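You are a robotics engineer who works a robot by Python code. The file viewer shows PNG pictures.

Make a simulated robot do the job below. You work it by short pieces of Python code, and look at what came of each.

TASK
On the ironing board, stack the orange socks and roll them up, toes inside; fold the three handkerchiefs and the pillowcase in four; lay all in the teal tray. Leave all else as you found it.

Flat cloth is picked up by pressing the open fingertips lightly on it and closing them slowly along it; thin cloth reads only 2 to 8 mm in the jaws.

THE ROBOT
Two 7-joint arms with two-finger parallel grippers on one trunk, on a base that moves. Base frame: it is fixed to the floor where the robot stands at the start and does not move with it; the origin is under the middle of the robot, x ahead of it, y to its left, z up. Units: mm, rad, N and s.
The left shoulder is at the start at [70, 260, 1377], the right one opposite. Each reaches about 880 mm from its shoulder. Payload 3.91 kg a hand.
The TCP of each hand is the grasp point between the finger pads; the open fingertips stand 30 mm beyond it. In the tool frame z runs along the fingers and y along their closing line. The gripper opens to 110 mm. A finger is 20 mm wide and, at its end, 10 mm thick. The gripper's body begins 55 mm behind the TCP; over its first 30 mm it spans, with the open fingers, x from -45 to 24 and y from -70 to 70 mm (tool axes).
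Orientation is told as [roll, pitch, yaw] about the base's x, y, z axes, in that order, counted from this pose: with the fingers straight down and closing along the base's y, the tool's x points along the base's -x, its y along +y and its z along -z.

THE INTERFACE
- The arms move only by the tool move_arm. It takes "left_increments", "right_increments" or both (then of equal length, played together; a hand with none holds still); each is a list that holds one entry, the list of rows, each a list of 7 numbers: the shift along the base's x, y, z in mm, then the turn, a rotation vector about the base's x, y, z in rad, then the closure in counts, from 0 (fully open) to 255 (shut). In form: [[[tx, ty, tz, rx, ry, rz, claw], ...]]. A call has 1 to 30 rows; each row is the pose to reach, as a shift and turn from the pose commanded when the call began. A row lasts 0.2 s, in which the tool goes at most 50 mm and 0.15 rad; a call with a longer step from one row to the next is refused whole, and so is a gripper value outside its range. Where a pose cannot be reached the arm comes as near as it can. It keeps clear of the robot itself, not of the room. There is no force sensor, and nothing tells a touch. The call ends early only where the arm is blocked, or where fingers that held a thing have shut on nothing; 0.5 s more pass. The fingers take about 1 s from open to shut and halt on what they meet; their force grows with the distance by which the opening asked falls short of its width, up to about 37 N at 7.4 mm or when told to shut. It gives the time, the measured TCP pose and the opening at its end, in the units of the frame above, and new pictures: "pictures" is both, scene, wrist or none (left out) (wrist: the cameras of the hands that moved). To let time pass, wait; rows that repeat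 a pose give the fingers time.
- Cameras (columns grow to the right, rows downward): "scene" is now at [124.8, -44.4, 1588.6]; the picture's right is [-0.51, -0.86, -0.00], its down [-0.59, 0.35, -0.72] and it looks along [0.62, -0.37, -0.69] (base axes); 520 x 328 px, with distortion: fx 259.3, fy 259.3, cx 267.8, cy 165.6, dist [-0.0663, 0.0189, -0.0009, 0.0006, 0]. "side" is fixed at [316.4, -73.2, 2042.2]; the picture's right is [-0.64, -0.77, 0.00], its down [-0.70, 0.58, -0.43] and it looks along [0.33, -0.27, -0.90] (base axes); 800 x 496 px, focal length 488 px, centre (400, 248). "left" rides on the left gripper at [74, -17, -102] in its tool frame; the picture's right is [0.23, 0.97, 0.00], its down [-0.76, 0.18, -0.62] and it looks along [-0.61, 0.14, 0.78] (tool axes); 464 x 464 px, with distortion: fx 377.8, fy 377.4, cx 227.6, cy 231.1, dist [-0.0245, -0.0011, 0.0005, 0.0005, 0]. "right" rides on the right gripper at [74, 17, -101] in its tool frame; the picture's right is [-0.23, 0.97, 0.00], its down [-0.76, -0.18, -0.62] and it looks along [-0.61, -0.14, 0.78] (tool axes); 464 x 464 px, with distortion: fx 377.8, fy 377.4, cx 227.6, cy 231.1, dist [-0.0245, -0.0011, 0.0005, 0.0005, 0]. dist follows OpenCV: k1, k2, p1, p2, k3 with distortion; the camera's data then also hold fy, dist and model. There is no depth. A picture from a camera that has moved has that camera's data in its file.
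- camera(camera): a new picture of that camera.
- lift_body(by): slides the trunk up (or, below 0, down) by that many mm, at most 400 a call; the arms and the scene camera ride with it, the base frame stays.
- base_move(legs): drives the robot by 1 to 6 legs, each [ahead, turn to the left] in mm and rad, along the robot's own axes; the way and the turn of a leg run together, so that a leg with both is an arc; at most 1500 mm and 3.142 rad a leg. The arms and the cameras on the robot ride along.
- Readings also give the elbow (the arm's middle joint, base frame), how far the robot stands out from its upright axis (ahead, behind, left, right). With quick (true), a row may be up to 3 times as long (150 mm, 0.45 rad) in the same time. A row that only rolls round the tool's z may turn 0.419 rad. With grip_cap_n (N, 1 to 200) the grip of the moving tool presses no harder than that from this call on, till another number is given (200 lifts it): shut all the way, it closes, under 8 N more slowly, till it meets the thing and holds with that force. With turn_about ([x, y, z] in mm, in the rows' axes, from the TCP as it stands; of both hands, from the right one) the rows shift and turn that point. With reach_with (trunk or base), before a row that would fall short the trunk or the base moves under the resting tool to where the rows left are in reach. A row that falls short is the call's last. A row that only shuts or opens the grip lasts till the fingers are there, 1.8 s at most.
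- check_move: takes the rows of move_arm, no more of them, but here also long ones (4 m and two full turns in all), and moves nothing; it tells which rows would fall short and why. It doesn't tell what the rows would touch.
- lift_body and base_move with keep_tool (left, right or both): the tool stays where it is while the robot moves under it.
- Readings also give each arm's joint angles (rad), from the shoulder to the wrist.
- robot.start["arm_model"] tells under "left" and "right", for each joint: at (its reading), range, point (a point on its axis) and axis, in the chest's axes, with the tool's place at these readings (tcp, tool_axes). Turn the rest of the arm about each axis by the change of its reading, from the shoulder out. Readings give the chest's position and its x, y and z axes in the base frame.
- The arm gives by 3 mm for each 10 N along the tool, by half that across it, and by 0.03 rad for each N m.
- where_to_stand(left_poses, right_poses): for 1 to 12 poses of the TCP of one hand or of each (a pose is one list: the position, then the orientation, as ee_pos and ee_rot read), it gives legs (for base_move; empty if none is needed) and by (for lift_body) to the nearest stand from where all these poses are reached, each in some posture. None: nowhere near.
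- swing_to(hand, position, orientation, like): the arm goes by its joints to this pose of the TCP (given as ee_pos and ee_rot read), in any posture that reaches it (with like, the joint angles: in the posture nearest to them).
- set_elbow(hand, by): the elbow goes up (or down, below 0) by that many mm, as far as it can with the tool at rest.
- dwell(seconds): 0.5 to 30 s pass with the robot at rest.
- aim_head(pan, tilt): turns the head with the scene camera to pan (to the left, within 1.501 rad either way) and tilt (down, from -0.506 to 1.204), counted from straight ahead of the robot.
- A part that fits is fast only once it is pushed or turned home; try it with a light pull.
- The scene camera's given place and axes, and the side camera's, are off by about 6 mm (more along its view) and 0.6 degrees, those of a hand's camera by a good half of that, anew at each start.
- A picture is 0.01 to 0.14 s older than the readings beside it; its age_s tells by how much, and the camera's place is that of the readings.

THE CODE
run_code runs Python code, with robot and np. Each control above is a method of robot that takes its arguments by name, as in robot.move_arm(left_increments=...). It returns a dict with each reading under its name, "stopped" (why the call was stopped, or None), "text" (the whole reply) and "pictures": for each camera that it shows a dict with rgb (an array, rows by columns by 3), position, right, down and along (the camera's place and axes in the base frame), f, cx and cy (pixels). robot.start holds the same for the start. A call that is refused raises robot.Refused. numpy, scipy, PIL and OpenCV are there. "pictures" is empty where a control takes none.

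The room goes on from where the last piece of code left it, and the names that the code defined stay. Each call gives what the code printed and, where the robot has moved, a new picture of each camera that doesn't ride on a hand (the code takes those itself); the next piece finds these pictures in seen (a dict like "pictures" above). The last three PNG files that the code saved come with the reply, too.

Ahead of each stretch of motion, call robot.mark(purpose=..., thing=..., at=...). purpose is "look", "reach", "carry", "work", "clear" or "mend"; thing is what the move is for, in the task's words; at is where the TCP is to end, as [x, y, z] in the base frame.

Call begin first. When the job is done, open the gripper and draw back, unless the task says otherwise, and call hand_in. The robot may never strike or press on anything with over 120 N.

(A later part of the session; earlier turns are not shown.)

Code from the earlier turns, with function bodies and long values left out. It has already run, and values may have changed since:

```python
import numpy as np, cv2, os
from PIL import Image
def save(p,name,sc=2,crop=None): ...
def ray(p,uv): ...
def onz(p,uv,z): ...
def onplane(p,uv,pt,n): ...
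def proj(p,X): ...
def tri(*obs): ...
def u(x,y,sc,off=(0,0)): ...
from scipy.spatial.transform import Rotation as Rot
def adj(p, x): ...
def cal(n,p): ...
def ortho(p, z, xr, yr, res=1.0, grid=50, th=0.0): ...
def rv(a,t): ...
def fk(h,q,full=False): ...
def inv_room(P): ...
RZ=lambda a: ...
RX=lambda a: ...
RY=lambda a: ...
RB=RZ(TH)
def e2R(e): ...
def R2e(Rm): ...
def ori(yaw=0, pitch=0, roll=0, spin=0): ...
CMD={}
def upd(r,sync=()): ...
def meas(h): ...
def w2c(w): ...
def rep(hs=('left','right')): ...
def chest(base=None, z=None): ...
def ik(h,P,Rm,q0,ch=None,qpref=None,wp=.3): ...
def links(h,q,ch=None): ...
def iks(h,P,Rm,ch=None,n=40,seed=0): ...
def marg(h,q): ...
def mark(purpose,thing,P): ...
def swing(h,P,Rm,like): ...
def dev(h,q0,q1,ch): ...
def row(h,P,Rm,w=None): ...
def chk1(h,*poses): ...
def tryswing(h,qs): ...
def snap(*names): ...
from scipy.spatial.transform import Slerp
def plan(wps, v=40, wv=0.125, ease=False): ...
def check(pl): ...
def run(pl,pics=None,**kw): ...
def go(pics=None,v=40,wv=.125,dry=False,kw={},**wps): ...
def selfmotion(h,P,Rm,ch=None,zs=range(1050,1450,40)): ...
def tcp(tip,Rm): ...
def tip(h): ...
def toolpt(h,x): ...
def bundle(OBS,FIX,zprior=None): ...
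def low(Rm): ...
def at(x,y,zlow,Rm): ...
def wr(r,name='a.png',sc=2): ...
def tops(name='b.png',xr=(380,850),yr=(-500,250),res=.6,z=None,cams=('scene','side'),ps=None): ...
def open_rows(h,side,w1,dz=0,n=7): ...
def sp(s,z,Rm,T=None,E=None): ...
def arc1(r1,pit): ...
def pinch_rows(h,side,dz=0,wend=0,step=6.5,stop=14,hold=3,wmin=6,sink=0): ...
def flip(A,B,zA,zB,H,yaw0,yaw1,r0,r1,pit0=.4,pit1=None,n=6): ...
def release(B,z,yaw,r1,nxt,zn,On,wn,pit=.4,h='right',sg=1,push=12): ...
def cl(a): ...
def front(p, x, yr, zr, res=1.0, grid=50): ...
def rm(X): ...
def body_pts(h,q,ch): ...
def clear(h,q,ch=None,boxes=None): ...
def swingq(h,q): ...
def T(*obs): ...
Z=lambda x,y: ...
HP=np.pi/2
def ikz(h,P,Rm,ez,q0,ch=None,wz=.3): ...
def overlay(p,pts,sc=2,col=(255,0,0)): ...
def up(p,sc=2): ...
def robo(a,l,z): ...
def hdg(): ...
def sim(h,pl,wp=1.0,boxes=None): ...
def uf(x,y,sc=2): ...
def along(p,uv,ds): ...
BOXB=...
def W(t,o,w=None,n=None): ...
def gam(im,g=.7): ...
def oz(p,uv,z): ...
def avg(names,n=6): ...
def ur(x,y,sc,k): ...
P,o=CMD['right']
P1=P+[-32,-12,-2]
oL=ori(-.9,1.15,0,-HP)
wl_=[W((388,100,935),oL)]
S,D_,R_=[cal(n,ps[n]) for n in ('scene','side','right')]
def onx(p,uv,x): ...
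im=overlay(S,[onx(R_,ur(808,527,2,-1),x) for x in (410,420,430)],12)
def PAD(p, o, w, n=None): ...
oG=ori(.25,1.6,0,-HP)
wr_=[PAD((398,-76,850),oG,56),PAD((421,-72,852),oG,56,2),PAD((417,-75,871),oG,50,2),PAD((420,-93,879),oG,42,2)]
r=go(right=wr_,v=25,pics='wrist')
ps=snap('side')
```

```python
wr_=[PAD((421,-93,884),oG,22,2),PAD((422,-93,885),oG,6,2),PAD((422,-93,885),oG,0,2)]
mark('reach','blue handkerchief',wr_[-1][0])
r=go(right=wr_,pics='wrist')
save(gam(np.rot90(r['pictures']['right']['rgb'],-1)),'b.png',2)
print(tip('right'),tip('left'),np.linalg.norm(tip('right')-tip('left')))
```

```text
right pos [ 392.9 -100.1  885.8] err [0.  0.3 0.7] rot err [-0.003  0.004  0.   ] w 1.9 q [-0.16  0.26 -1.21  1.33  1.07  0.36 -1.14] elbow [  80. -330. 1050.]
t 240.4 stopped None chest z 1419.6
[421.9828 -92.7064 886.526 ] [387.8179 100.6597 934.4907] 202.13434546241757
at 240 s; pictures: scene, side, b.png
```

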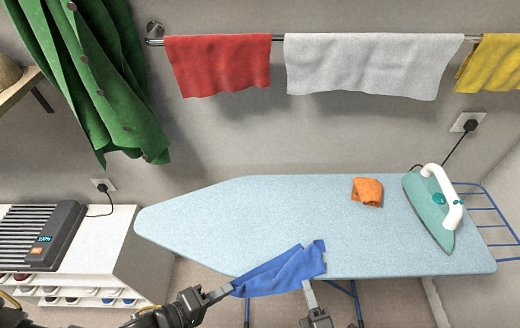

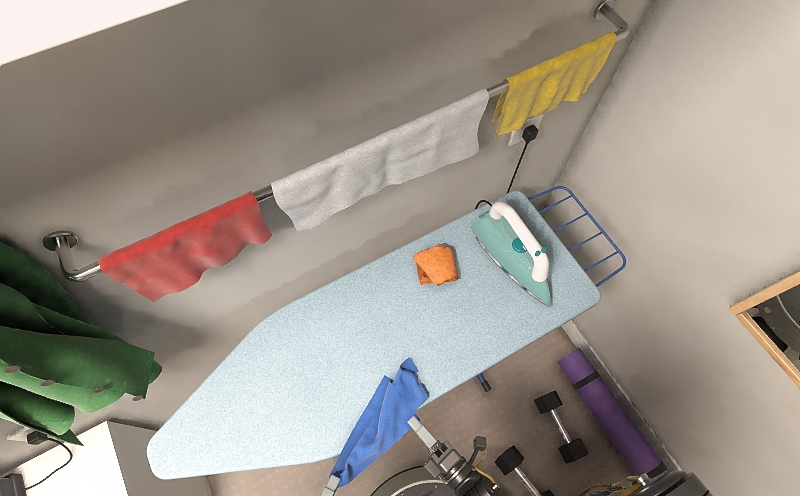

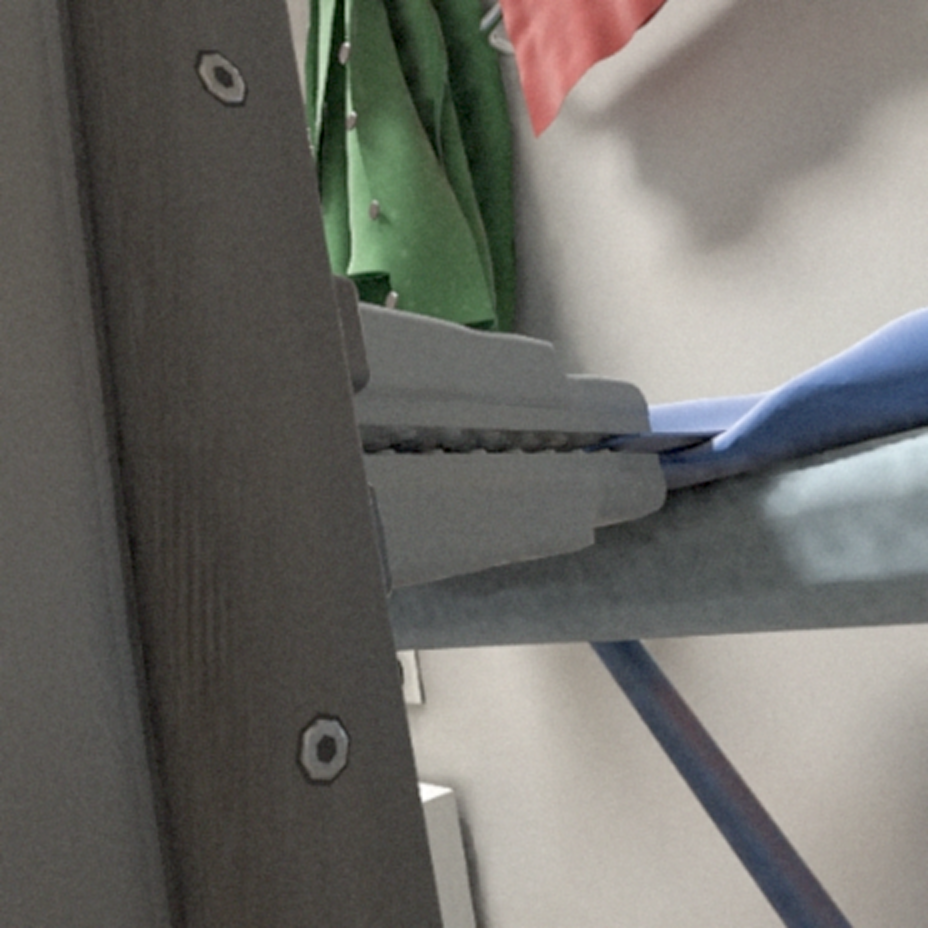

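```python
ps=avg(('scene','side'),3)
D_=cal('side',ps['side']); S=cal('scene',ps['scene'])
def edge_pts(p,ys,z=872):
    out=[]
    for y in ys:
        xs=np.arange(400,620,.5); X=np.c_[xs,np.full_like(xs,y),np.full_like(xs,z)]@RB.T
        uv=proj(p,X).astype(np.float32); c=cv2.remap(p['rgb'],uv[None,:,0],uv[None,:,1],cv2.INTER_LINEAR)[0].astype(float)
        b=c[:,2]-c[:,0]; ok=(b>0)&(c[:,1]>120)
        i=next((i for i in range(len(xs)-30) if ok[i:i+30].mean()>.93 and ok[i]),None)
        out.append(None if i is None else xs[i])
    return out
ys=[-440,-400,-300,-200,120,140,160,180,200,250,300,350,400]
print(ys); print(edge_pts(D_,ys)); print(edge_pts(S,ys))
def frame(O,a):
    # O: near hem corner; a: direction from the near to the far hand; the cloth runs along f
    hh=np.array([np.cos(a),np.sin(a),0]); return np.array([O[0],O[1],0.]),hh,np.array([-hh[1],hh[0],0])
O,hh,ff=frame((428,135),-.34)
def st(s,z,pl_,pr_,d=216,yl=.3,yr=1.3):
    return W(O+ff*s+hh*12+[0,0,z],ori(yl,pl_,0,-HP)),W(O+ff*s+hh*(12+d)+[0,0,z],ori(yr,pr_,0,-HP))
seq=[(W((415,105,1000),ori(-.7,1.2,0,-HP)),W((450,-95,985),ori(.45,1.4,0,-HP))),st(-30,1160,1.2,1.1),st(20,1105,1.2,1.1),st(165,1000,1.2,1.0),st(105,995,1.2,.95),st(15,900,1.2,.85)]
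pl=go(left=[s[0] for s in seq],right=[s[1] for s in seq],dry=True)
for h in ('left','right'):
    qs=sim(h,pl,boxes=BOXB)
    for q in qs[::3]: print('   ',q.round(2),links(h,q)[1:4].round().tolist())
```

```text
[-440, -400, -300, -200, 120, 140, 160, 180, 200, 250, 300, 350, 400]
[np.float64(438.5), np.float64(437.5), np.float64(435.5), np.float64(434.5), np.float64(440.5), np.float64(446.5), np.float64(454.0), np.float64(462.5), np.float64(470.5), np.float64(491.0), np.float64(512.0), np.float64(531.5), np.float64(552.0)]
[np.float64(434.0), np.float64(434.0), np.float64(431.5), np.float64(431.5), np.float64(436.0), np.float64(442.5), np.float64(450.0), np.float64(458.0), np.float64(467.0), np.float64(487.0), np.float64(506.5), np.float64(527.5), np.float64(547.5)]
24 rows: left hand would fall short: row 7, 8, 9, 10, 11, 12, 13, 14 (row 7: the arm would meet the robot's body; short by 4.0 mm and 0.017 rad; another posture of the arm reaches the last pose; with reach_with the robot looks for a place from which the rows are in reach)
left model end q [-0.38 -0.06 -0.72  1.7   1.01 -0.06  1.52] err 0.0 clear {'board': -9, 'iron': 493, 'rail': 369, 'wall': 355, 'coat': 147} elbow [  12.  218. 1061.]
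    [ 0.42  0.84 -1.85  2.09  0.74 -0.3   2.01] [[237.0, 520.0, 1165.0], [219.0, 315.0, 1053.0], [263.0, 252.0, 1043.0]]
    [ 0.15  0.75 -1.55  2.31  0.94 -0.5   1.68] [[177.0, 495.0, 1126.0], [185.0, 263.0, 1093.0], [247.0, 218.0, 1102.0]]
    [-0.69 -0.24 -0.41  2.5   0.18 -0.67  1.04] [[-79.0, 158.0, 1120.0], [150.0, 134.0, 1163.0], [225.0, 143.0, 1179.0]]
    [-0.52 -0.39 -0.97  2.5   1.11 -0.25  0.45] [[-23.0, 93.0, 1115.0], [158.0, 31.0, 1249.0], [227.0, 61.0, 1231.0]]
    [-0.41 -0.25 -0.85  2.42  1.2  -0.27  0.68] [[5.0, 145.0, 1080.0], [184.0, 52.0, 1200.0], [250.0, 89.0, 1185.0]]
    [-0.37  0.08 -0.57  2.25  1.   -0.47  1.19] [[20.0, 273.0, 1057.0], [217.0, 155.0, 1103.0], [286.0, 190.0, 1108.0]]
    [-0.37  0.13 -0.53  2.15  0.93 -0.44  1.35] [[19.0, 295.0, 1058.0], [219.0, 174.0, 1073.0], [291.0, 204.0, 1077.0]]
    [-0.41 -0.01 -0.67  1.99  1.   -0.22  1.33] [[3.0, 237.0, 1063.0], [190.0, 97.0, 1056.0], [262.0, 123.0, 1044.0]]
right model end q [ 0.94  0.14 -1.51  0.97 -0.49  0.07 -0.75] err 0.0 clear {'board': -10, 'iron': 163, 'rail': 161, 'wall': 102, 'coat': 111} elbow [ 432. -287. 1196.]
    [-0.15  0.39 -1.22  1.61  0.95  0.2  -1.28] [[81.0, -378.0, 1061.0], [147.0, -184.0, 947.0], [220.0, -164.0, 930.0]]
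    [ 0.02  0.64 -1.21  2.1   0.65 -0.3  -1.36] [[141.0, -463.0, 1099.0], [220.0, -248.0, 1053.0], [283.0, -203.0, 1059.0]]
    [ 0.56  0.74 -1.21  2.17 -0.   -0.55 -0.78] [[293.0, -496.0, 1172.0], [386.0, -281.0, 1165.0], [410.0, -207.0, 1170.0]]
    [ 1.02  0.58 -1.22  1.86 -0.55 -0.21 -0.39] [[413.0, -446.0, 1254.0], [532.0, -246.0, 1276.0], [545.0, -174.0, 1249.0]]
    [ 1.04  0.36 -1.29  1.51 -0.56 -0.05 -0.53] [[445.0, -369.0, 1243.0], [582.0, -179.0, 1238.0], [597.0, -111.0, 1205.0]]
    [ 1.05 -0.   -1.4   0.95 -0.49  0.08 -0.67] [[457.0, -232.0, 1236.0], [612.0, -65.0, 1182.0], [634.0, -4.0, 1139.0]]
    [ 1.08 -0.11 -1.5   0.75 -0.47  0.16 -0.65] [[456.0, -191.0, 1245.0], [616.0, -38.0, 1170.0], [641.0, 17.0, 1121.0]]
    [ 1.01  0.12 -1.48  1.06 -0.51  0.02 -0.66] [[450.0, -279.0, 1222.0], [598.0, -112.0, 1150.0], [615.0, -55.0, 1101.0]]
at 240 s; pictures: scene, side
```

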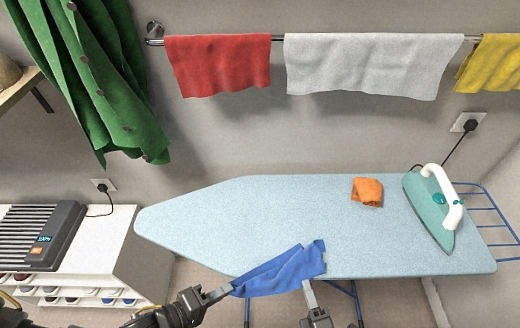

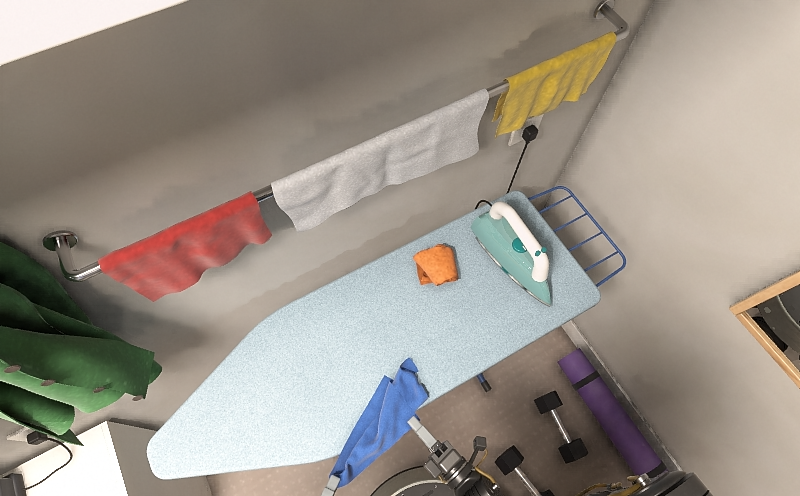

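```python
def hold(yf,rel,phi,spin):
    # cloth runs from the held hem along yaw yf; fingers at yaw rel to it in the cloth's plane; the hem strip tilted down by phi
    return RZ(yf)@RY(phi)@ori(rel,HP,0,spin)
def score(h,wps,ch,q0,verbose=False):
    q=np.array(q0); worst=9; 
    for P,o,*_ in wps:
        q,e=ik(h,P,o,q,ch,wp=.5); L=links(h,q,ch)
        rad=min(np.hypot(*(L[i][:2]-ch[0][:2])) for i in (1,2,3))
        m=min(marg(h,q),(rad-190)/200,abs(abs(q[5])-1.57)*.7,(q[3]-.5)*.7,q[1]+.25)-e/10
        worst=min(worst,m)
        if verbose: print('    ',q.round(2),round(e,1),round(rad),round(m,2),L[1].round(),clear(h,q,ch,BOXB))
    return worst
yf=HP-.385
def fold_pts(O,d=216):
    O,hh,ff=frame(O,-.385); out={'left':[],'right':[]}
    for s,z,pl_,pr_ in ((-30,1160,1.25,.75),(20,1105,1.2,.75),(165,1000,1.0,.75),(105,995,1.0,.75),(15,900,.9,.8)):
        out['left'].append(W(O+ff*s+hh*12+[0,0,z],hold(yf,-.8,pl_,-HP)))
        out['right'].append(W(O+ff*s+hh*(12+d)+[0,0,z],hold(yf,.1,pr_,-HP)))
    return out
F=fold_pts((425,145))
res=[]
for d in (0,60,120):
  for th in (0,.2,.4,.6):
    b=(58.5-d*(np.sin(th)/th if th else 1),-d*((1-np.cos(th))/th if th else 0),th)
    for cz in (1420,1340):
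        ch=chest(b,cz)
        a=score('left',F['left'],ch,[.5,.7,-1.3,2.3,.3,-.6,1.5]); c=score('right',F['right'],ch,[1.,.5,-1.2,1.8,-.5,-.2,-.4])
        print(np.round(b,2),cz,round(a,2),round(c,2))
```

```text
[58.5  0.   0. ] 1420 -8.8 -0.03
[58.5  0.   0. ] 1340 -12.23 0.09
[58.5  0.   0.2] 1420 -5.96 0.35
[58.5  0.   0.2] 1340 -7.78 0.43
[58.5  0.   0.4] 1420 -3.63 0.38
[58.5  0.   0.4] 1340 -4.12 0.33
[58.5  0.   0.6] 1420 -3.0 0.22
[58.5  0.   0.6] 1340 -2.59 0.15
[-1.5  0.   0. ] 1420 -5.2 -3.05
[-1.5  0.   0. ] 1340 -7.12 -0.68
[-1.1  -5.98  0.2 ] 1420 -3.31 -0.01
[-1.1  -5.98  0.2 ] 1340 -3.57 0.2
[  0.09 -11.84   0.4 ] 1420 -2.63 0.33
[  0.09 -11.84   0.4 ] 1340 -2.44 0.47
[  2.04 -17.47   0.6 ] 1420 0.03 0.43
[  2.04 -17.47   0.6 ] 1340 0.02 0.38
[-61.5   0.    0. ] 1420 -3.12 -7.63
[-61.5   0.    0. ] 1340 -3.01 -5.33
[-60.7  -11.96   0.2 ] 1420 -2.22 -3.46
[-60.7  -11.96   0.2 ] 1340 -2.4 -4.31
[-58.33 -23.68   0.4 ] 1420 0.06 -0.05
[-58.33 -23.68   0.4 ] 1340 0.04 0.17
[-54.43 -34.93   0.6 ] 1420 0.02 0.3
[-54.43 -34.93   0.6 ] 1340 0.06 0.44
at 240 s; pictures: none, as the robot has not moved
```

```python
for b,cz in (((-56,-30,.5),1420),((2,-17,.6),1420)):
    print(b); ch=chest(b,cz)
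    score('left',F['left'],ch,[.5,.7,-1.3,2.3,.3,-.6,1.5],True); score('right',F['right'],ch,[1.,.5,-1.2,1.8,-.5,-.2,-.4],True)
    P,o,*_=F['left'][0]
    for q in iks('left',P,o,ch,n=25)[:6]: print('  alt',q.round(2),round(marg('left',q),2),links('left',q,ch)[1].round())
```

```text
(-56, -30, 0.5)
     [ 0.75 -0.01 -1.33  2.04  0.94 -1.68  2.7 ] 0.0 316 0.07 [ 128.  326. 1148.] {'board': 263, 'iron': 560, 'rail': 379, 'wall': 424, 'coat': 272}
     [ 0.39 -0.1  -0.94  1.94  0.79 -1.42  2.29] 0.0 302 0.1 [  51.  252. 1081.] {'board': 206, 'iron': 586, 'rail': 376, 'wall': 405, 'coat': 228}
     [ 0.28 -0.09 -0.41  1.59 -0.01 -0.93  2.45] 0.0 293 0.16 [  17.  254. 1066.] {'board': 95, 'iron': 688, 'rail': 386, 'wall': 352, 'coat': 144}
     [ 0.21 -0.08 -0.61  1.66  0.23 -0.94  2.39] 0.0 274 0.17 [  -4.  239. 1058.] {'board': 90, 'iron': 636, 'rail': 407, 'wall': 374, 'coat': 179}
     [ 0.12 -0.11 -0.9   1.4   0.55 -0.59  2.34] 0.0 237 0.14 [ -30.  205. 1052.] {'board': -6, 'iron': 549, 'rail': 500, 'wall': 409, 'coat': 289}
     [ 1.19  1.   -1.2   1.76 -0.84 -0.06 -0.11] 0.0 632 0.63 [ 465. -388. 1347.] {'board': 250, 'iron': 268, 'rail': 137, 'wall': 172, 'coat': 273}
     [ 1.14  0.86 -1.25  1.57 -0.74 -0.07 -0.21] 0.0 616 0.72 [ 477. -338. 1317.] {'board': 195, 'iron': 255, 'rail': 130, 'wall': 153, 'coat': 226}
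     [ 1.16  0.33 -1.42  0.72 -0.57  0.17 -0.44] 0.0 541 0.15 [ 473. -145. 1278.] {'board': 90, 'iron': 347, 'rail': 156, 'wall': 99, 'coat': 111}
     [ 1.08  0.54 -1.35  1.05 -0.57  0.05 -0.42] 0.0 567 0.39 [ 476. -226. 1264.] {'board': 85, 'iron': 276, 'rail': 172, 'wall': 121, 'coat': 162}
     [ 0.88  0.64 -1.35  1.09 -0.46  0.07 -0.53] 0.0 563 0.41 [ 449. -280. 1221.] {'board': -8, 'iron': 210, 'rail': 256, 'wall': 153, 'coat': 274}
  alt [ 1.78 -0.13 -1.96  2.03 -1.07 -0.84 -0.49] 0.27 [ 239.  339. 1487.]
  alt [ 0.71 -0.02 -1.28  2.04  0.84 -1.67  2.75] 0.26 [ 120.  321. 1139.]
  alt [ 0.34 -0.29 -0.57  2.05 -0.71 -1.66 -2.87] 0.11 [  66.  193. 1091.]
(2, -17, 0.6)
     [ 0.85 -0.02 -1.56  2.15  0.87 -1.73  2.97] 0.0 277 0.03 [ 168.  366. 1170.] {'board': 263, 'iron': 560, 'rail': 379, 'wall': 424, 'coat': 272}
     [ 0.54  0.01 -1.31  2.05  0.95 -1.49  2.48] 0.0 280 0.05 [  93.  328. 1099.] {'board': 206, 'iron': 586, 'rail': 376, 'wall': 405, 'coat': 228}
     [ 0.21 -0.04 -0.57  1.7   0.01 -0.96  2.51] 0.0 287 0.21 [  18.  270. 1057.] {'board': 95, 'iron': 688, 'rail': 386, 'wall': 352, 'coat': 144}
     [ 0.14 -0.06 -0.74  1.77  0.29 -0.97  2.36] 0.0 263 0.19 [  -1.  246. 1050.] {'board': 90, 'iron': 636, 'rail': 407, 'wall': 374, 'coat': 179}
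     [ 0.04 -0.08 -1.01  1.5   0.59 -0.59  2.28] 0.0 223 0.16 [ -29.  206. 1046.] {'board': -6, 'iron': 549, 'rail': 500, 'wall': 409, 'coat': 289}
     [ 1.06  1.25 -1.14  2.09 -0.75 -0.17  0.03] 0.0 593 0.43 [ 514. -407. 1361.] {'board': 250, 'iron': 277, 'rail': 131, 'wall': 172, 'coat': 273}
     [ 1.    1.09 -1.19  1.91 -0.68 -0.22 -0.09] 0.0 605 0.6 [ 532. -360. 1322.] {'board': 195, 'iron': 251, 'rail': 121, 'wall': 153, 'coat': 226}
     [ 1.    0.65 -1.28  1.29 -0.55 -0.14 -0.33] 0.0 578 0.55 [ 548. -206. 1255.] {'board': 90, 'iron': 284, 'rail': 151, 'wall': 99, 'coat': 111}
     [ 0.91  0.79 -1.25  1.49 -0.51 -0.18 -0.32] 0.0 592 0.69 [ 539. -267. 1252.] {'board': 85, 'iron': 239, 'rail': 167, 'wall': 121, 'coat': 162}
     [ 0.69  0.87 -1.28  1.47 -0.34 -0.11 -0.46] 0.0 586 0.68 [ 505. -316. 1222.] {'board': -8, 'iron': 184, 'rail': 244, 'wall': 153, 'coat': 274}
  alt [ 1.84 -0.3  -1.97  2.14 -1.17 -0.87 -0.24] 0.1 [ 275.  316. 1502.]
  alt [ 0.8  -0.02 -1.5   2.16  0.77 -1.72  2.99] 0.01 [ 158.  361. 1158.]
at 240 s; pictures: none, as the robot has not moved
```

```python
def fold_pts(O,d=216):
    O,hh,ff=frame(O,-.385); out={'left':[],'right':[]}
    for s,z,pl_,pr_ in ((-30,1160,.25,.7),(20,1105,.3,.7),(165,1000,.4,.7),(105,995,.4,.75),(15,900,.4,.8)):
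        out['left'].append(W(O+ff*s+hh*12+[0,0,z],hold(yf,-.9,pl_,-HP)))
        out['right'].append(W(O+ff*s+hh*(12+d)+[0,0,z],hold(yf,.1,pr_,-HP)))
    return out
F=fold_pts((425,145))
O,hh,ff=frame((425,145),-.385)
G={'left':[],'right':[]}
for a,z in ((15,885),(0,1130),(165,1000),(15,890)):
    G['left'].append(W(O+ff*112+hh*a+[0,0,z],ori(-.385-.3,1.45,0,HP))); G['right'].append(W(O+ff*12+hh*a+[0,0,z],ori(-.385+.6,1.45,0,-HP)))
for d in (60,120):
  for th in (.2,.35,.5):
    b=(58.5-d*np.sin(th)/th,-d*(1-np.cos(th))/th,th)
    for cz in (1420,1350):
        ch=chest(b,cz)
        print(np.round(b,2),cz,[round(x,2) for x in (score('left',F['left'],ch,[.0,.3,-1.,2.3,.8,-.6,1.3]),score('right',F['right'],ch,[1.,.5,-1.2,1.8,-.5,-.2,-.4]),score('left',G['left'],ch,[.2,.5,-1.,1.6,.5,0,-1.]),score('right',G['right'],ch,[0,.1,-1.2,1.5,1,0,-1.2]))])
ch=chest((-59,-21,.35),1420)
score('left',F['left'],ch,[.0,.3,-1.,2.3,.8,-.6,1.3],True); score('right',F['right'],ch,[1.,.5,-1.2,1.8,-.5,-.2,-.4],True);score('left',G['left'],ch,[.2,.5,-1.,1.6,.5,0,-1.],True),score('right',G['right'],ch,[0,.1,-1.2,1.5,1,0,-1.2],True)
```

```text
[-1.1  -5.98  0.2 ] 1420 [np.float64(-0.24), np.float64(0.02), 0.43, np.float64(-0.31)]
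[-1.1  -5.98  0.2 ] 1350 [np.float64(-0.44), np.float64(0.21), 0.28, np.float64(-0.34)]
[ -0.28 -10.39   0.35] 1420 [np.float64(-0.24), np.float64(0.28), np.float64(0.41), np.float64(-0.31)]
[ -0.28 -10.39   0.35] 1350 [np.float64(-0.41), np.float64(0.42), 0.4, np.float64(-0.4)]
[  0.97 -14.69   0.5 ] 1420 [np.float64(-0.23), np.float64(0.46), np.float64(0.25), np.float64(-0.31)]
[  0.97 -14.69   0.5 ] 1350 [np.float64(-0.35), 0.45, np.float64(0.45), np.float64(-0.44)]
[-60.7  -11.96   0.2 ] 1420 [np.float64(-0.15), np.float64(-3.28), np.float64(0.34), np.float64(-0.14)]
[-60.7  -11.96   0.2 ] 1350 [np.float64(-0.23), np.float64(-1.07), 0.46, np.float64(-0.16)]
[-59.06 -20.79   0.35] 1420 [np.float64(-0.1), np.float64(-0.17), np.float64(0.14), np.float64(-0.13)]
[-59.06 -20.79   0.35] 1350 [np.float64(-0.18), np.float64(0.08), np.float64(0.38), np.float64(-0.19)]
[-56.56 -29.38   0.5 ] 1420 [np.float64(-0.06), np.float64(0.17), np.float64(-1.0), np.float64(-0.15)]
[-56.56 -29.38   0.5 ] 1350 [np.float64(-0.14), np.float64(0.33), np.float64(0.18), np.float64(-0.22)]
     [ 0.04 -0.26 -1.05  1.98  1.14 -0.41  1.12] 0.0 170 -0.1 [ -11.  141. 1063.] {'board': 241, 'iron': 509, 'rail': 380, 'wall': 433, 'coat': 293}
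     [ 0.1  -0.11 -0.98  1.89  1.03 -0.47  1.42] 0.0 230 0.14 [ -10.  204. 1050.] {'board': 186, 'iron': 534, 'rail': 392, 'wall': 413, 'coat': 246}
     [ 0.19  0.13 -0.73  1.59  0.56 -0.43  2.05] 0.0 333 0.38 [  -4.  307. 1053.] {'board': 76, 'iron': 645, 'rail': 425, 'wall': 358, 'coat': 147}
     [ 0.14  0.07 -0.85  1.61  0.72 -0.41  1.96] 0.0 302 0.32 [ -14.  277. 1048.] {'board': 77, 'iron': 593, 'rail': 443, 'wall': 380, 'coat': 185}
     [ 0.08 -0.08 -0.97  1.23  0.83 -0.11  2.08] 0.0 236 0.17 [ -19.  211. 1047.] {'board': -10, 'iron': 518, 'rail': 538, 'wall': 414, 'coat': 294}
     [ 1.23  0.8  -1.23  1.61 -0.82 -0.01 -0.21] 0.0 614 0.65 [ 437. -383. 1334.] {'board': 249, 'iron': 260, 'rail': 143, 'wall': 173, 'coat': 274}
     [ 1.18  0.65 -1.28  1.4  -0.73 -0.01 -0.32] 0.0 593 0.63 [ 447. -331. 1307.] {'board': 194, 'iron': 252, 'rail': 142, 'wall': 154, 'coat': 227}
     [ 1.22 -0.02 -2.05  0.27 -0.14  0.6   0.02] 0.1 477 -0.17 [ 413.  -89. 1277.] {'board': 89, 'iron': 397, 'rail': 193, 'wall': 100, 'coat': 111}
     [ 1.26  0.28 -1.81  0.82 -0.35  0.29 -0.19] 0.0 539 0.22 [ 452. -193. 1298.] {'board': 85, 'iron': 325, 'rail': 182, 'wall': 121, 'coat': 162}
     [ 1.06  0.41 -1.69  0.87 -0.35  0.25 -0.39] 0.0 541 0.26 [ 431. -250. 1242.] {'board': -8, 'iron': 248, 'rail': 261, 'wall': 153, 'coat': 274}
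     [ 0.57  0.33 -1.25  0.81  0.07  0.68 -0.87] 0.0 449 0.22 [  78.  407. 1115.] {'board': -14, 'iron': 699, 'rail': 527, 'wall': 376, 'coat': 242}
     [ 0.71  0.74 -1.14  1.78 -0.11  0.05 -0.64] 0.0 542 0.73 [  30.  537. 1202.] {'board': 193, 'iron': 713, 'rail': 358, 'wall': 389, 'coat': 181}
     [ 0.84  0.14 -1.25  0.71 -0.05  0.52 -0.77] 0.0 456 0.14 [ 180.  368. 1174.] {'board': 59, 'iron': 642, 'rail': 353, 'wall': 237, 'coat': 96}
     [ 0.57  0.34 -1.25  0.84  0.06  0.66 -0.88] 0.0 453 0.24 [  75.  412. 1116.] {'board': -11, 'iron': 699, 'rail': 523, 'wall': 376, 'coat': 238}
     [ 0.13 -0.31 -0.88  0.75  1.09  0.2  -1.18] 0.0 184 -0.06 [ 111.  -90. 1072.] {'board': -10, 'iron': 464, 'rail': 548, 'wall': 413, 'coat': 309}
     [ 0.04 -0.28 -0.98  1.83  1.19 -0.22 -2.1 ] 0.0 165 -0.13 [  81. -108. 1065.] {'board': 209, 'iron': 472, 'rail': 389, 'wall': 427, 'coat': 264}
     [ 0.24 -0.01 -0.8   1.35  0.9  -0.23 -1.44] 0.0 295 0.24 [ 191. -178. 1058.] {'board': 59, 'iron': 353, 'rail': 376, 'wall': 274, 'coat': 240}
     [ 0.11 -0.3  -0.86  0.81  1.06  0.2  -1.23] 0.0 182 -0.05 [ 107.  -95. 1070.] {'board': -10, 'iron': 464, 'rail': 544, 'wall': 413, 'coat': 306}
at 240 s; pictures: none, as the robot has not moved
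```

```python
def asif(wps,base,cz=None):
    c0,A0=chest(); c1,A1=chest(base,cz); M=A0@A1.T
    return [((c0+M@(w[0]-c1)) if w[0] is not None else None,(M@w[1]) if w[1] is not None else None)+tuple(w[2:]) for w in wps]
def arc(d,th,b=None):
    c,A=chest() if b is None else chest(b); a0=np.arctan2(A[1,0],A[0,0])
    l=np.array([d*np.sin(th)/th,d*(1-np.cos(th))/th,0]) if abs(th)>1e-6 else np.array([d,0,0.])
    p=c+A@l; return (p[0],p[1],a0+th)
B1=arc(-115,.45); print(B1)
def fold_pts(O,d=216):
    O,hh,ff=frame(O,-.385); out={'left':[],'right':[]}
    for s,z,pl_,pr_,rl in ((-20,1155,.35,.7,-1.05),(25,1105,.35,.7,-1.0),(160,1000,.4,.7,-.9),(105,995,.4,.75,-.9),(15,900,.4,.8,-.9)):
        out['left'].append(W(O+ff*s+hh*12+[0,0,z],hold(yf,rl,pl_,-HP)))
        out['right'].append(W(O+ff*s+hh*(12+d)+[0,0,z],hold(yf,.1,pr_,-HP)))
    return out
F=fold_pts((428,150))
pre={'left':[W((440,90,1010),ori(-.75,1.2,0,-HP))],'right':[W((490,-115,1000),ori(.45,1.3,0,-HP))]}
full={h:pre[h]+asif(F[h],B1) for h in F}
pl=go(dry=True,**full)
for h in ('left','right'):
    qs=sim(h,pl,boxes=BOXB)
    for q in qs[::3]: print('   ',q.round(2),links(h,q)[1:4].round().tolist())
```

```text
(np.float64(-52.815983002502215), np.float64(-24.928274843534535), np.float64(0.44200000000000006))
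25 rows: every row is in reach
left model end q [ 0.13 -0.09 -1.05  1.18  0.81 -0.12  2.12] err 0.0 clear {'board': -17, 'iron': 349, 'rail': 266, 'wall': 157, 'coat': 206} elbow [ 192.  197. 1050.]
    [ 0.44  0.84 -1.86  2.08  0.71 -0.29  2.04] [[243.0, 520.0, 1168.0], [227.0, 317.0, 1053.0], [269.0, 253.0, 1041.0]]
    [ 0.37  0.82 -1.63  2.21  0.68 -0.46  1.97] [[231.0, 514.0, 1157.0], [243.0, 291.0, 1085.0], [290.0, 230.0, 1090.0]]
    [ 0.27  0.54 -1.42  2.28  0.83 -0.68  1.77] [[228.0, 428.0, 1094.0], [253.0, 196.0, 1109.0], [309.0, 152.0, 1139.0]]
    [ 0.17  0.07 -1.19  2.16  0.97 -0.74  1.43] [[207.0, 255.0, 1048.0], [267.0, 53.0, 1149.0], [335.0, 41.0, 1185.0]]
    [ 0.2  -0.05 -1.11  1.97  0.98 -0.63  1.53] [[217.0, 210.0, 1053.0], [301.0, 11.0, 1143.0], [371.0, 4.0, 1175.0]]
    [ 0.26  0.11 -1.01  1.73  0.75 -0.55  1.94] [[242.0, 274.0, 1057.0], [364.0, 75.0, 1074.0], [434.0, 54.0, 1099.0]]
    [ 0.29  0.14 -0.89  1.52  0.58 -0.45  2.14] [[256.0, 286.0, 1062.0], [413.0, 113.0, 1039.0], [485.0, 90.0, 1053.0]]
    [ 0.19  0.04 -0.98  1.53  0.75 -0.39  2.  ] [[219.0, 247.0, 1051.0], [352.0, 55.0, 1027.0], [426.0, 36.0, 1038.0]]
    [ 0.13 -0.09 -1.05  1.18  0.81 -0.12  2.12] [[192.0, 197.0, 1050.0], [303.0, 10.0, 963.0], [378.0, -8.0, 953.0]]
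right model end q [ 0.9   0.54 -1.31  1.   -0.52  0.09 -0.59] err 0.0 clear {'board': -8, 'iron': 74, 'rail': 117, 'wall': 4, 'coat': 428} elbow [ 396. -433. 1215.]
    [-0.14  0.37 -1.21  1.59  0.95  0.18 -1.27] [[85.0, -372.0, 1059.0], [153.0, -179.0, 944.0], [227.0, -161.0, 927.0]]
    [ 0.02  0.62 -1.16  2.08  0.68 -0.39 -1.32] [[143.0, -458.0, 1096.0], [233.0, -247.0, 1051.0], [299.0, -207.0, 1059.0]]
    [ 0.46  0.91 -1.12  2.2   0.06 -0.66 -0.66] [[250.0, -543.0, 1198.0], [368.0, -343.0, 1169.0], [403.0, -274.0, 1170.0]]
    [ 0.94  0.98 -1.07  1.95 -0.62 -0.3  -0.16] [[321.0, -561.0, 1293.0], [494.0, -403.0, 1302.0], [525.0, -343.0, 1264.0]]
    [ 1.13  0.83 -1.15  1.59 -0.8  -0.06 -0.24] [[379.0, -524.0, 1313.0], [578.0, -401.0, 1325.0], [614.0, -352.0, 1277.0]]
    [ 1.1   0.55 -1.24  1.18 -0.66 -0.01 -0.42] [[431.0, -436.0, 1276.0], [640.0, -335.0, 1243.0], [678.0, -289.0, 1194.0]]
    [ 1.14  0.24 -1.35  0.61 -0.57  0.21 -0.56] [[470.0, -324.0, 1270.0], [686.0, -273.0, 1197.0], [730.0, -242.0, 1141.0]]
    [ 1.05  0.49 -1.3   1.03 -0.62  0.04 -0.5 ] [[431.0, -415.0, 1254.0], [640.0, -330.0, 1191.0], [678.0, -289.0, 1136.0]]
    [ 0.9   0.54 -1.31  1.   -0.52  0.09 -0.59] [[396.0, -433.0, 1215.0], [597.0, -366.0, 1115.0], [633.0, -330.0, 1057.0]]
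at 240 s; pictures: scene, side
```

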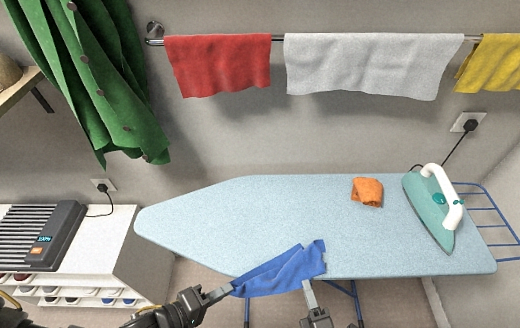

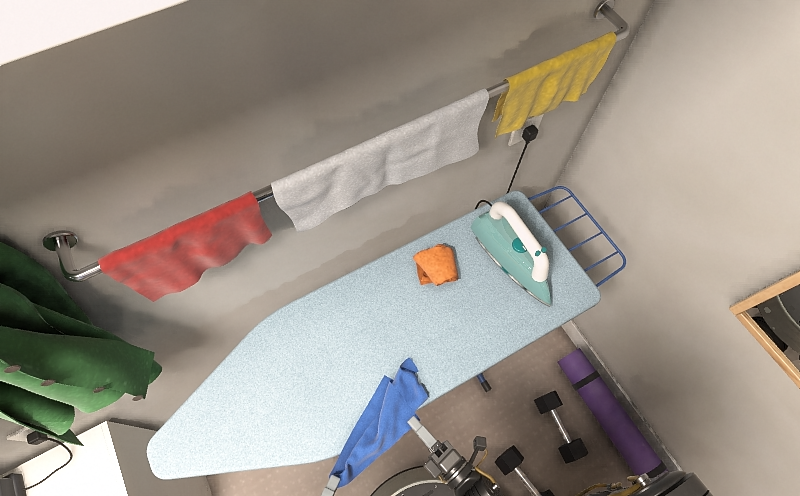

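```python
w_={h:full[h][:2] for h in full}
pl=go(dry=True,v=35,**w_); sim('right',pl,boxes=BOXB)
mark('work','blue handkerchief',w_['right'][-1][0])
r=go(pics='wrist',v=35,**w_)
ps=snap('scene','side','left','right')
save(ps['scene'],'a.png',4,(200,90,460,290)); save(gam(np.rot90(ps['right']['rgb'],-1)),'b.png',1.5); save(gam(np.rot90(ps['left']['rgb'],-1)),'c.png',1.5)
print(tip('left'),tip('right'))
```

```text
14 rows: every row is in reach
right model end q [ 1.13  0.89 -1.11  1.68 -0.84 -0.07 -0.2 ] err 0.0 clear {'board': -7, 'iron': 165, 'rail': 117, 'wall': 138, 'coat': 459} elbow [ 365. -539. 1321.]
left pos [ 533.6  -65.  1159.2] err [ 0.7 -0.5 -0.9] rot err [ 0.003  0.001 -0.006] w 1.9 q [ 0.33 -0.03 -1.31  2.01  1.21 -0.7   1.5 ] elbow [ 260.  217. 1065.]
right pos [ 691.3 -252.7 1173.3] err [ 0.4 -0.7 -0.9] rot err [ 0.002 -0.001 -0.   ] w 1.9 q [ 1.2   0.92 -1.24  1.7  -0.76 -0.05 -0.16] elbow [ 368. -546. 1337.]
t 244.5 stopped None chest z 1419.6
[ 561.4434  -74.9992 1154.0184] [ 706.231  -235.1156 1154.1337]
at 247 s; pictures: scene, side, a.png, b.png, c.png
```

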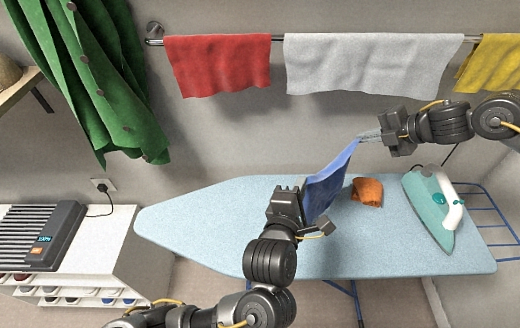

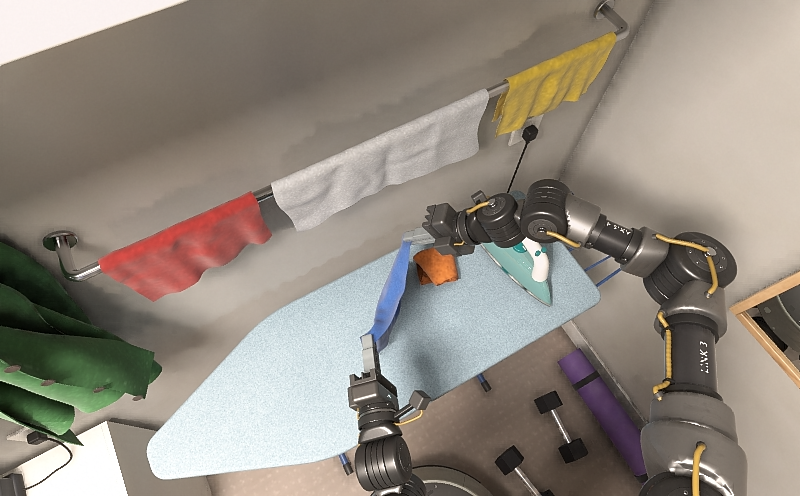

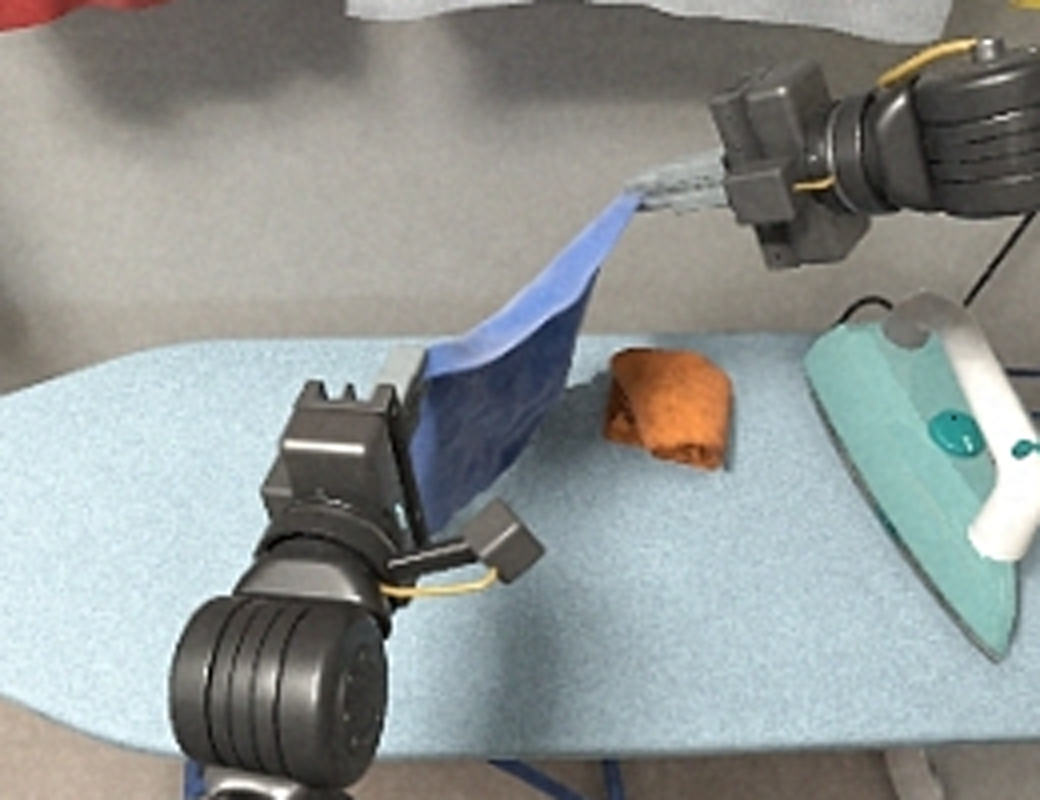

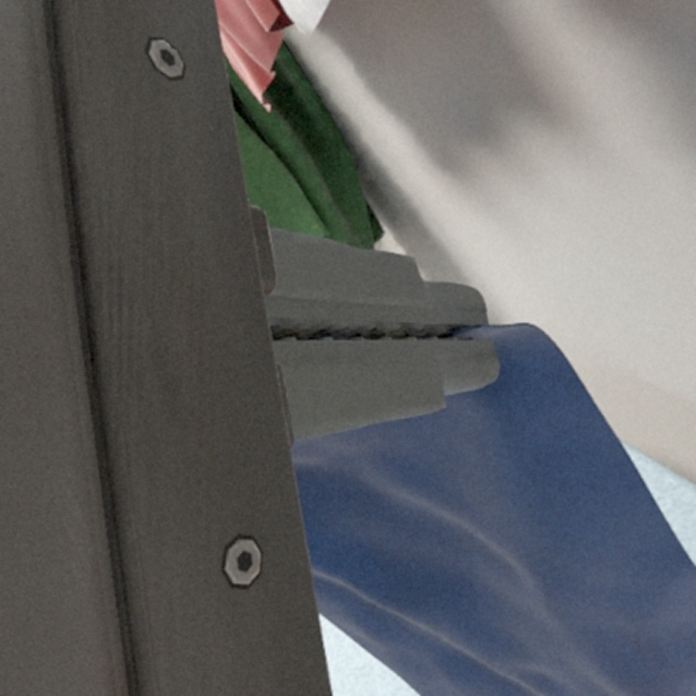

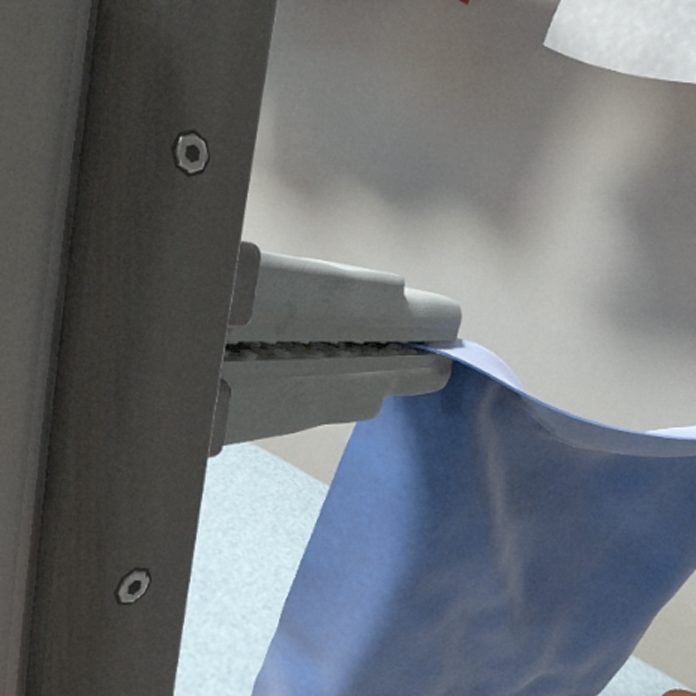

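```python
mark('carry','blue handkerchief',F['right'][0][0])
r=upd(robot.base_move(legs=[[-115,.45]]),('left','right')); rep(); print(chest(), hdg())
print(tip('left'),tip('right'))
ps=avg(('scene','side'),3)
save(ps['scene'],'a.png',4,(170,90,400,300)); save(ps['side'],'b.png',4,(150,280,420,496))
```

```text
left pos [ 400.5  121.4 1159.4] err [0. 0. 0.] rot err [0. 0. 0.] w 1.9 q [ 0.32 -0.04 -1.31  2.    1.21 -0.69  1.5 ] elbow [  31.  254. 1064.]
right pos [ 624.1   21.  1174.1] err [0. 0. 0.] rot err [0. 0. 0.] w 1.9 q [ 1.2   0.92 -1.24  1.7  -0.76 -0.05 -0.16] elbow [ 460. -383. 1337.]
t 249.3 stopped None chest z 1419.6
(array([ -51.3236,  -22.6479, 1419.6   ]), array([[ 0.903 , -0.4296,  0.    ],
       [ 0.4296,  0.903 ,  0.    ],
       [ 0.    ,  0.    ,  1.    ]])) 0.444
[ 429.8722  124.6394 1154.422 ] [ 629.8859   43.296  1154.8877]
at 252 s; pictures: scene, side, a.png, b.png
```

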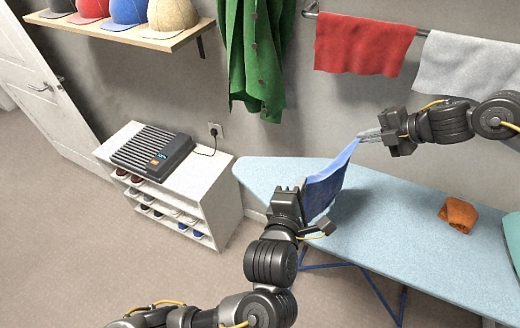

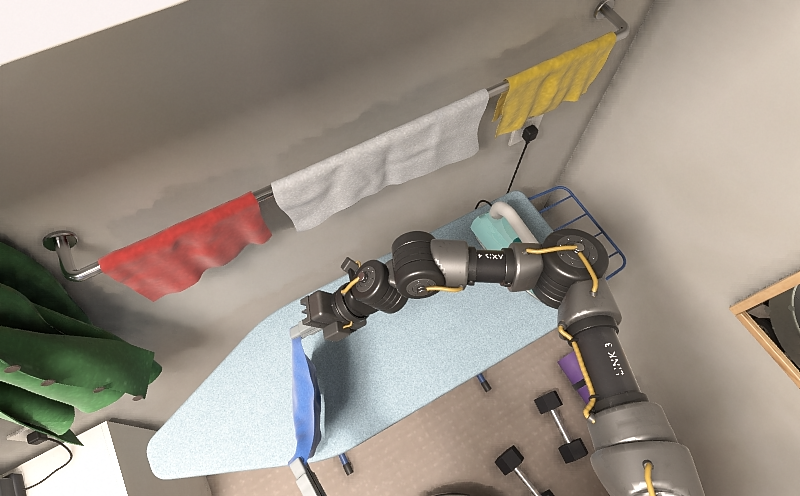

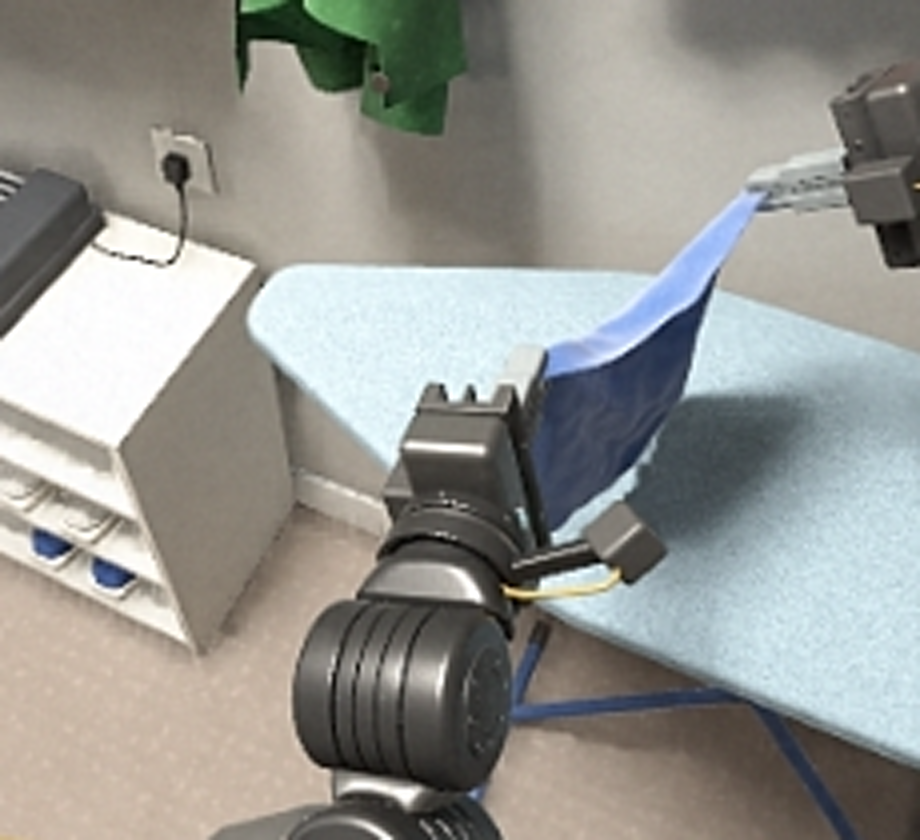

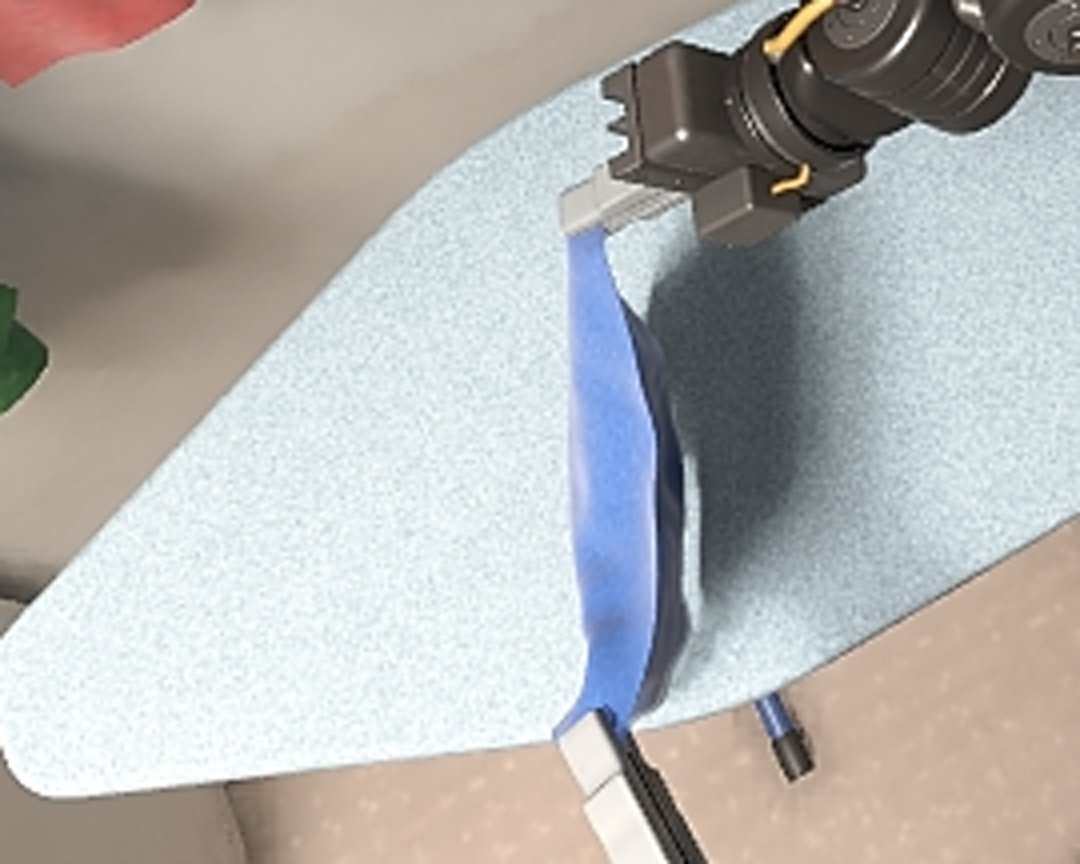

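```python
O,hh,ff=frame((422,146),-.385)
def f1(s,z,pl_,pr_,rl=-.9,d=224,dl=(0,0,0),dr=(0,0,0),n=None):
    return (W(O+ff*(s+dl[0])+hh*(12+dl[1])+[0,0,z+dl[2]],hold(yf,rl,pl_,-HP),None,n),W(O+ff*(s+dr[0])+hh*(12+d+dr[1])+[0,0,z+dr[2]],hold(yf,.1,pr_,-HP),None,n))
seq=[f1(10,1132,.35,.7,-1.0),f1(80,1075,.4,.7),f1(182,992,.4,.65)]
w_=dict(left=[s[0] for s in seq],right=[s[1] for s in seq])
pl=go(dry=True,v=25,**w_); sim('right',pl,boxes=BOXB); sim('left',pl,boxes=BOXB)
if check(pl)=='every row is in reach':
    mark('work','blue handkerchief',w_['right'][-1][0])
    r=go(pics='wrist',v=25,**w_)
    ps=avg(('scene','side'),3)
    tops('a.png',(380,780),(-20,380),.5,881,ps=ps); save(gam(np.rot90(r['pictures']['right']['rgb'],-1)),'b.png',1.5); save(gam(np.rot90(r['pictures']['left']['rgb'],-1)),'c.png',1.5)
```

```text
12 rows: every row is in reach
right model end q [ 1.15  0.17 -1.47  0.45 -0.45  0.36 -0.5 ] err 0.0 clear {'board': 80, 'iron': 256, 'rail': 127, 'wall': 90, 'coat': 105} elbow [ 451. -108. 1268.]
left model end q [ 0.29  0.15 -0.87  1.49  0.54 -0.42  2.17] err 0.0 clear {'board': 68, 'iron': 548, 'rail': 380, 'wall': 354, 'coat': 145} elbow [   0.  327. 1063.]
left pos [473.2 303.9 998.8] err [-0.1  0.8 -0.5] rot err [ 0.     0.002 -0.002] w 1.9 q [ 0.42  0.24 -1.13  1.46  0.68 -0.5   2.36] elbow [  20.  368. 1084.]
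right pos [ 702.7  203.9 1010.5] err [-0.2  1.   0.4] rot err [-0.002 -0.002 -0.001] w 1.9 q [ 1.15  0.15 -1.44  0.41 -0.47  0.36 -0.54] elbow [ 447. -103. 1269.]
t 255.7 stopped None chest z 1419.6
at 256 s; pictures: scene, side, a.png, b.png, c.png
```

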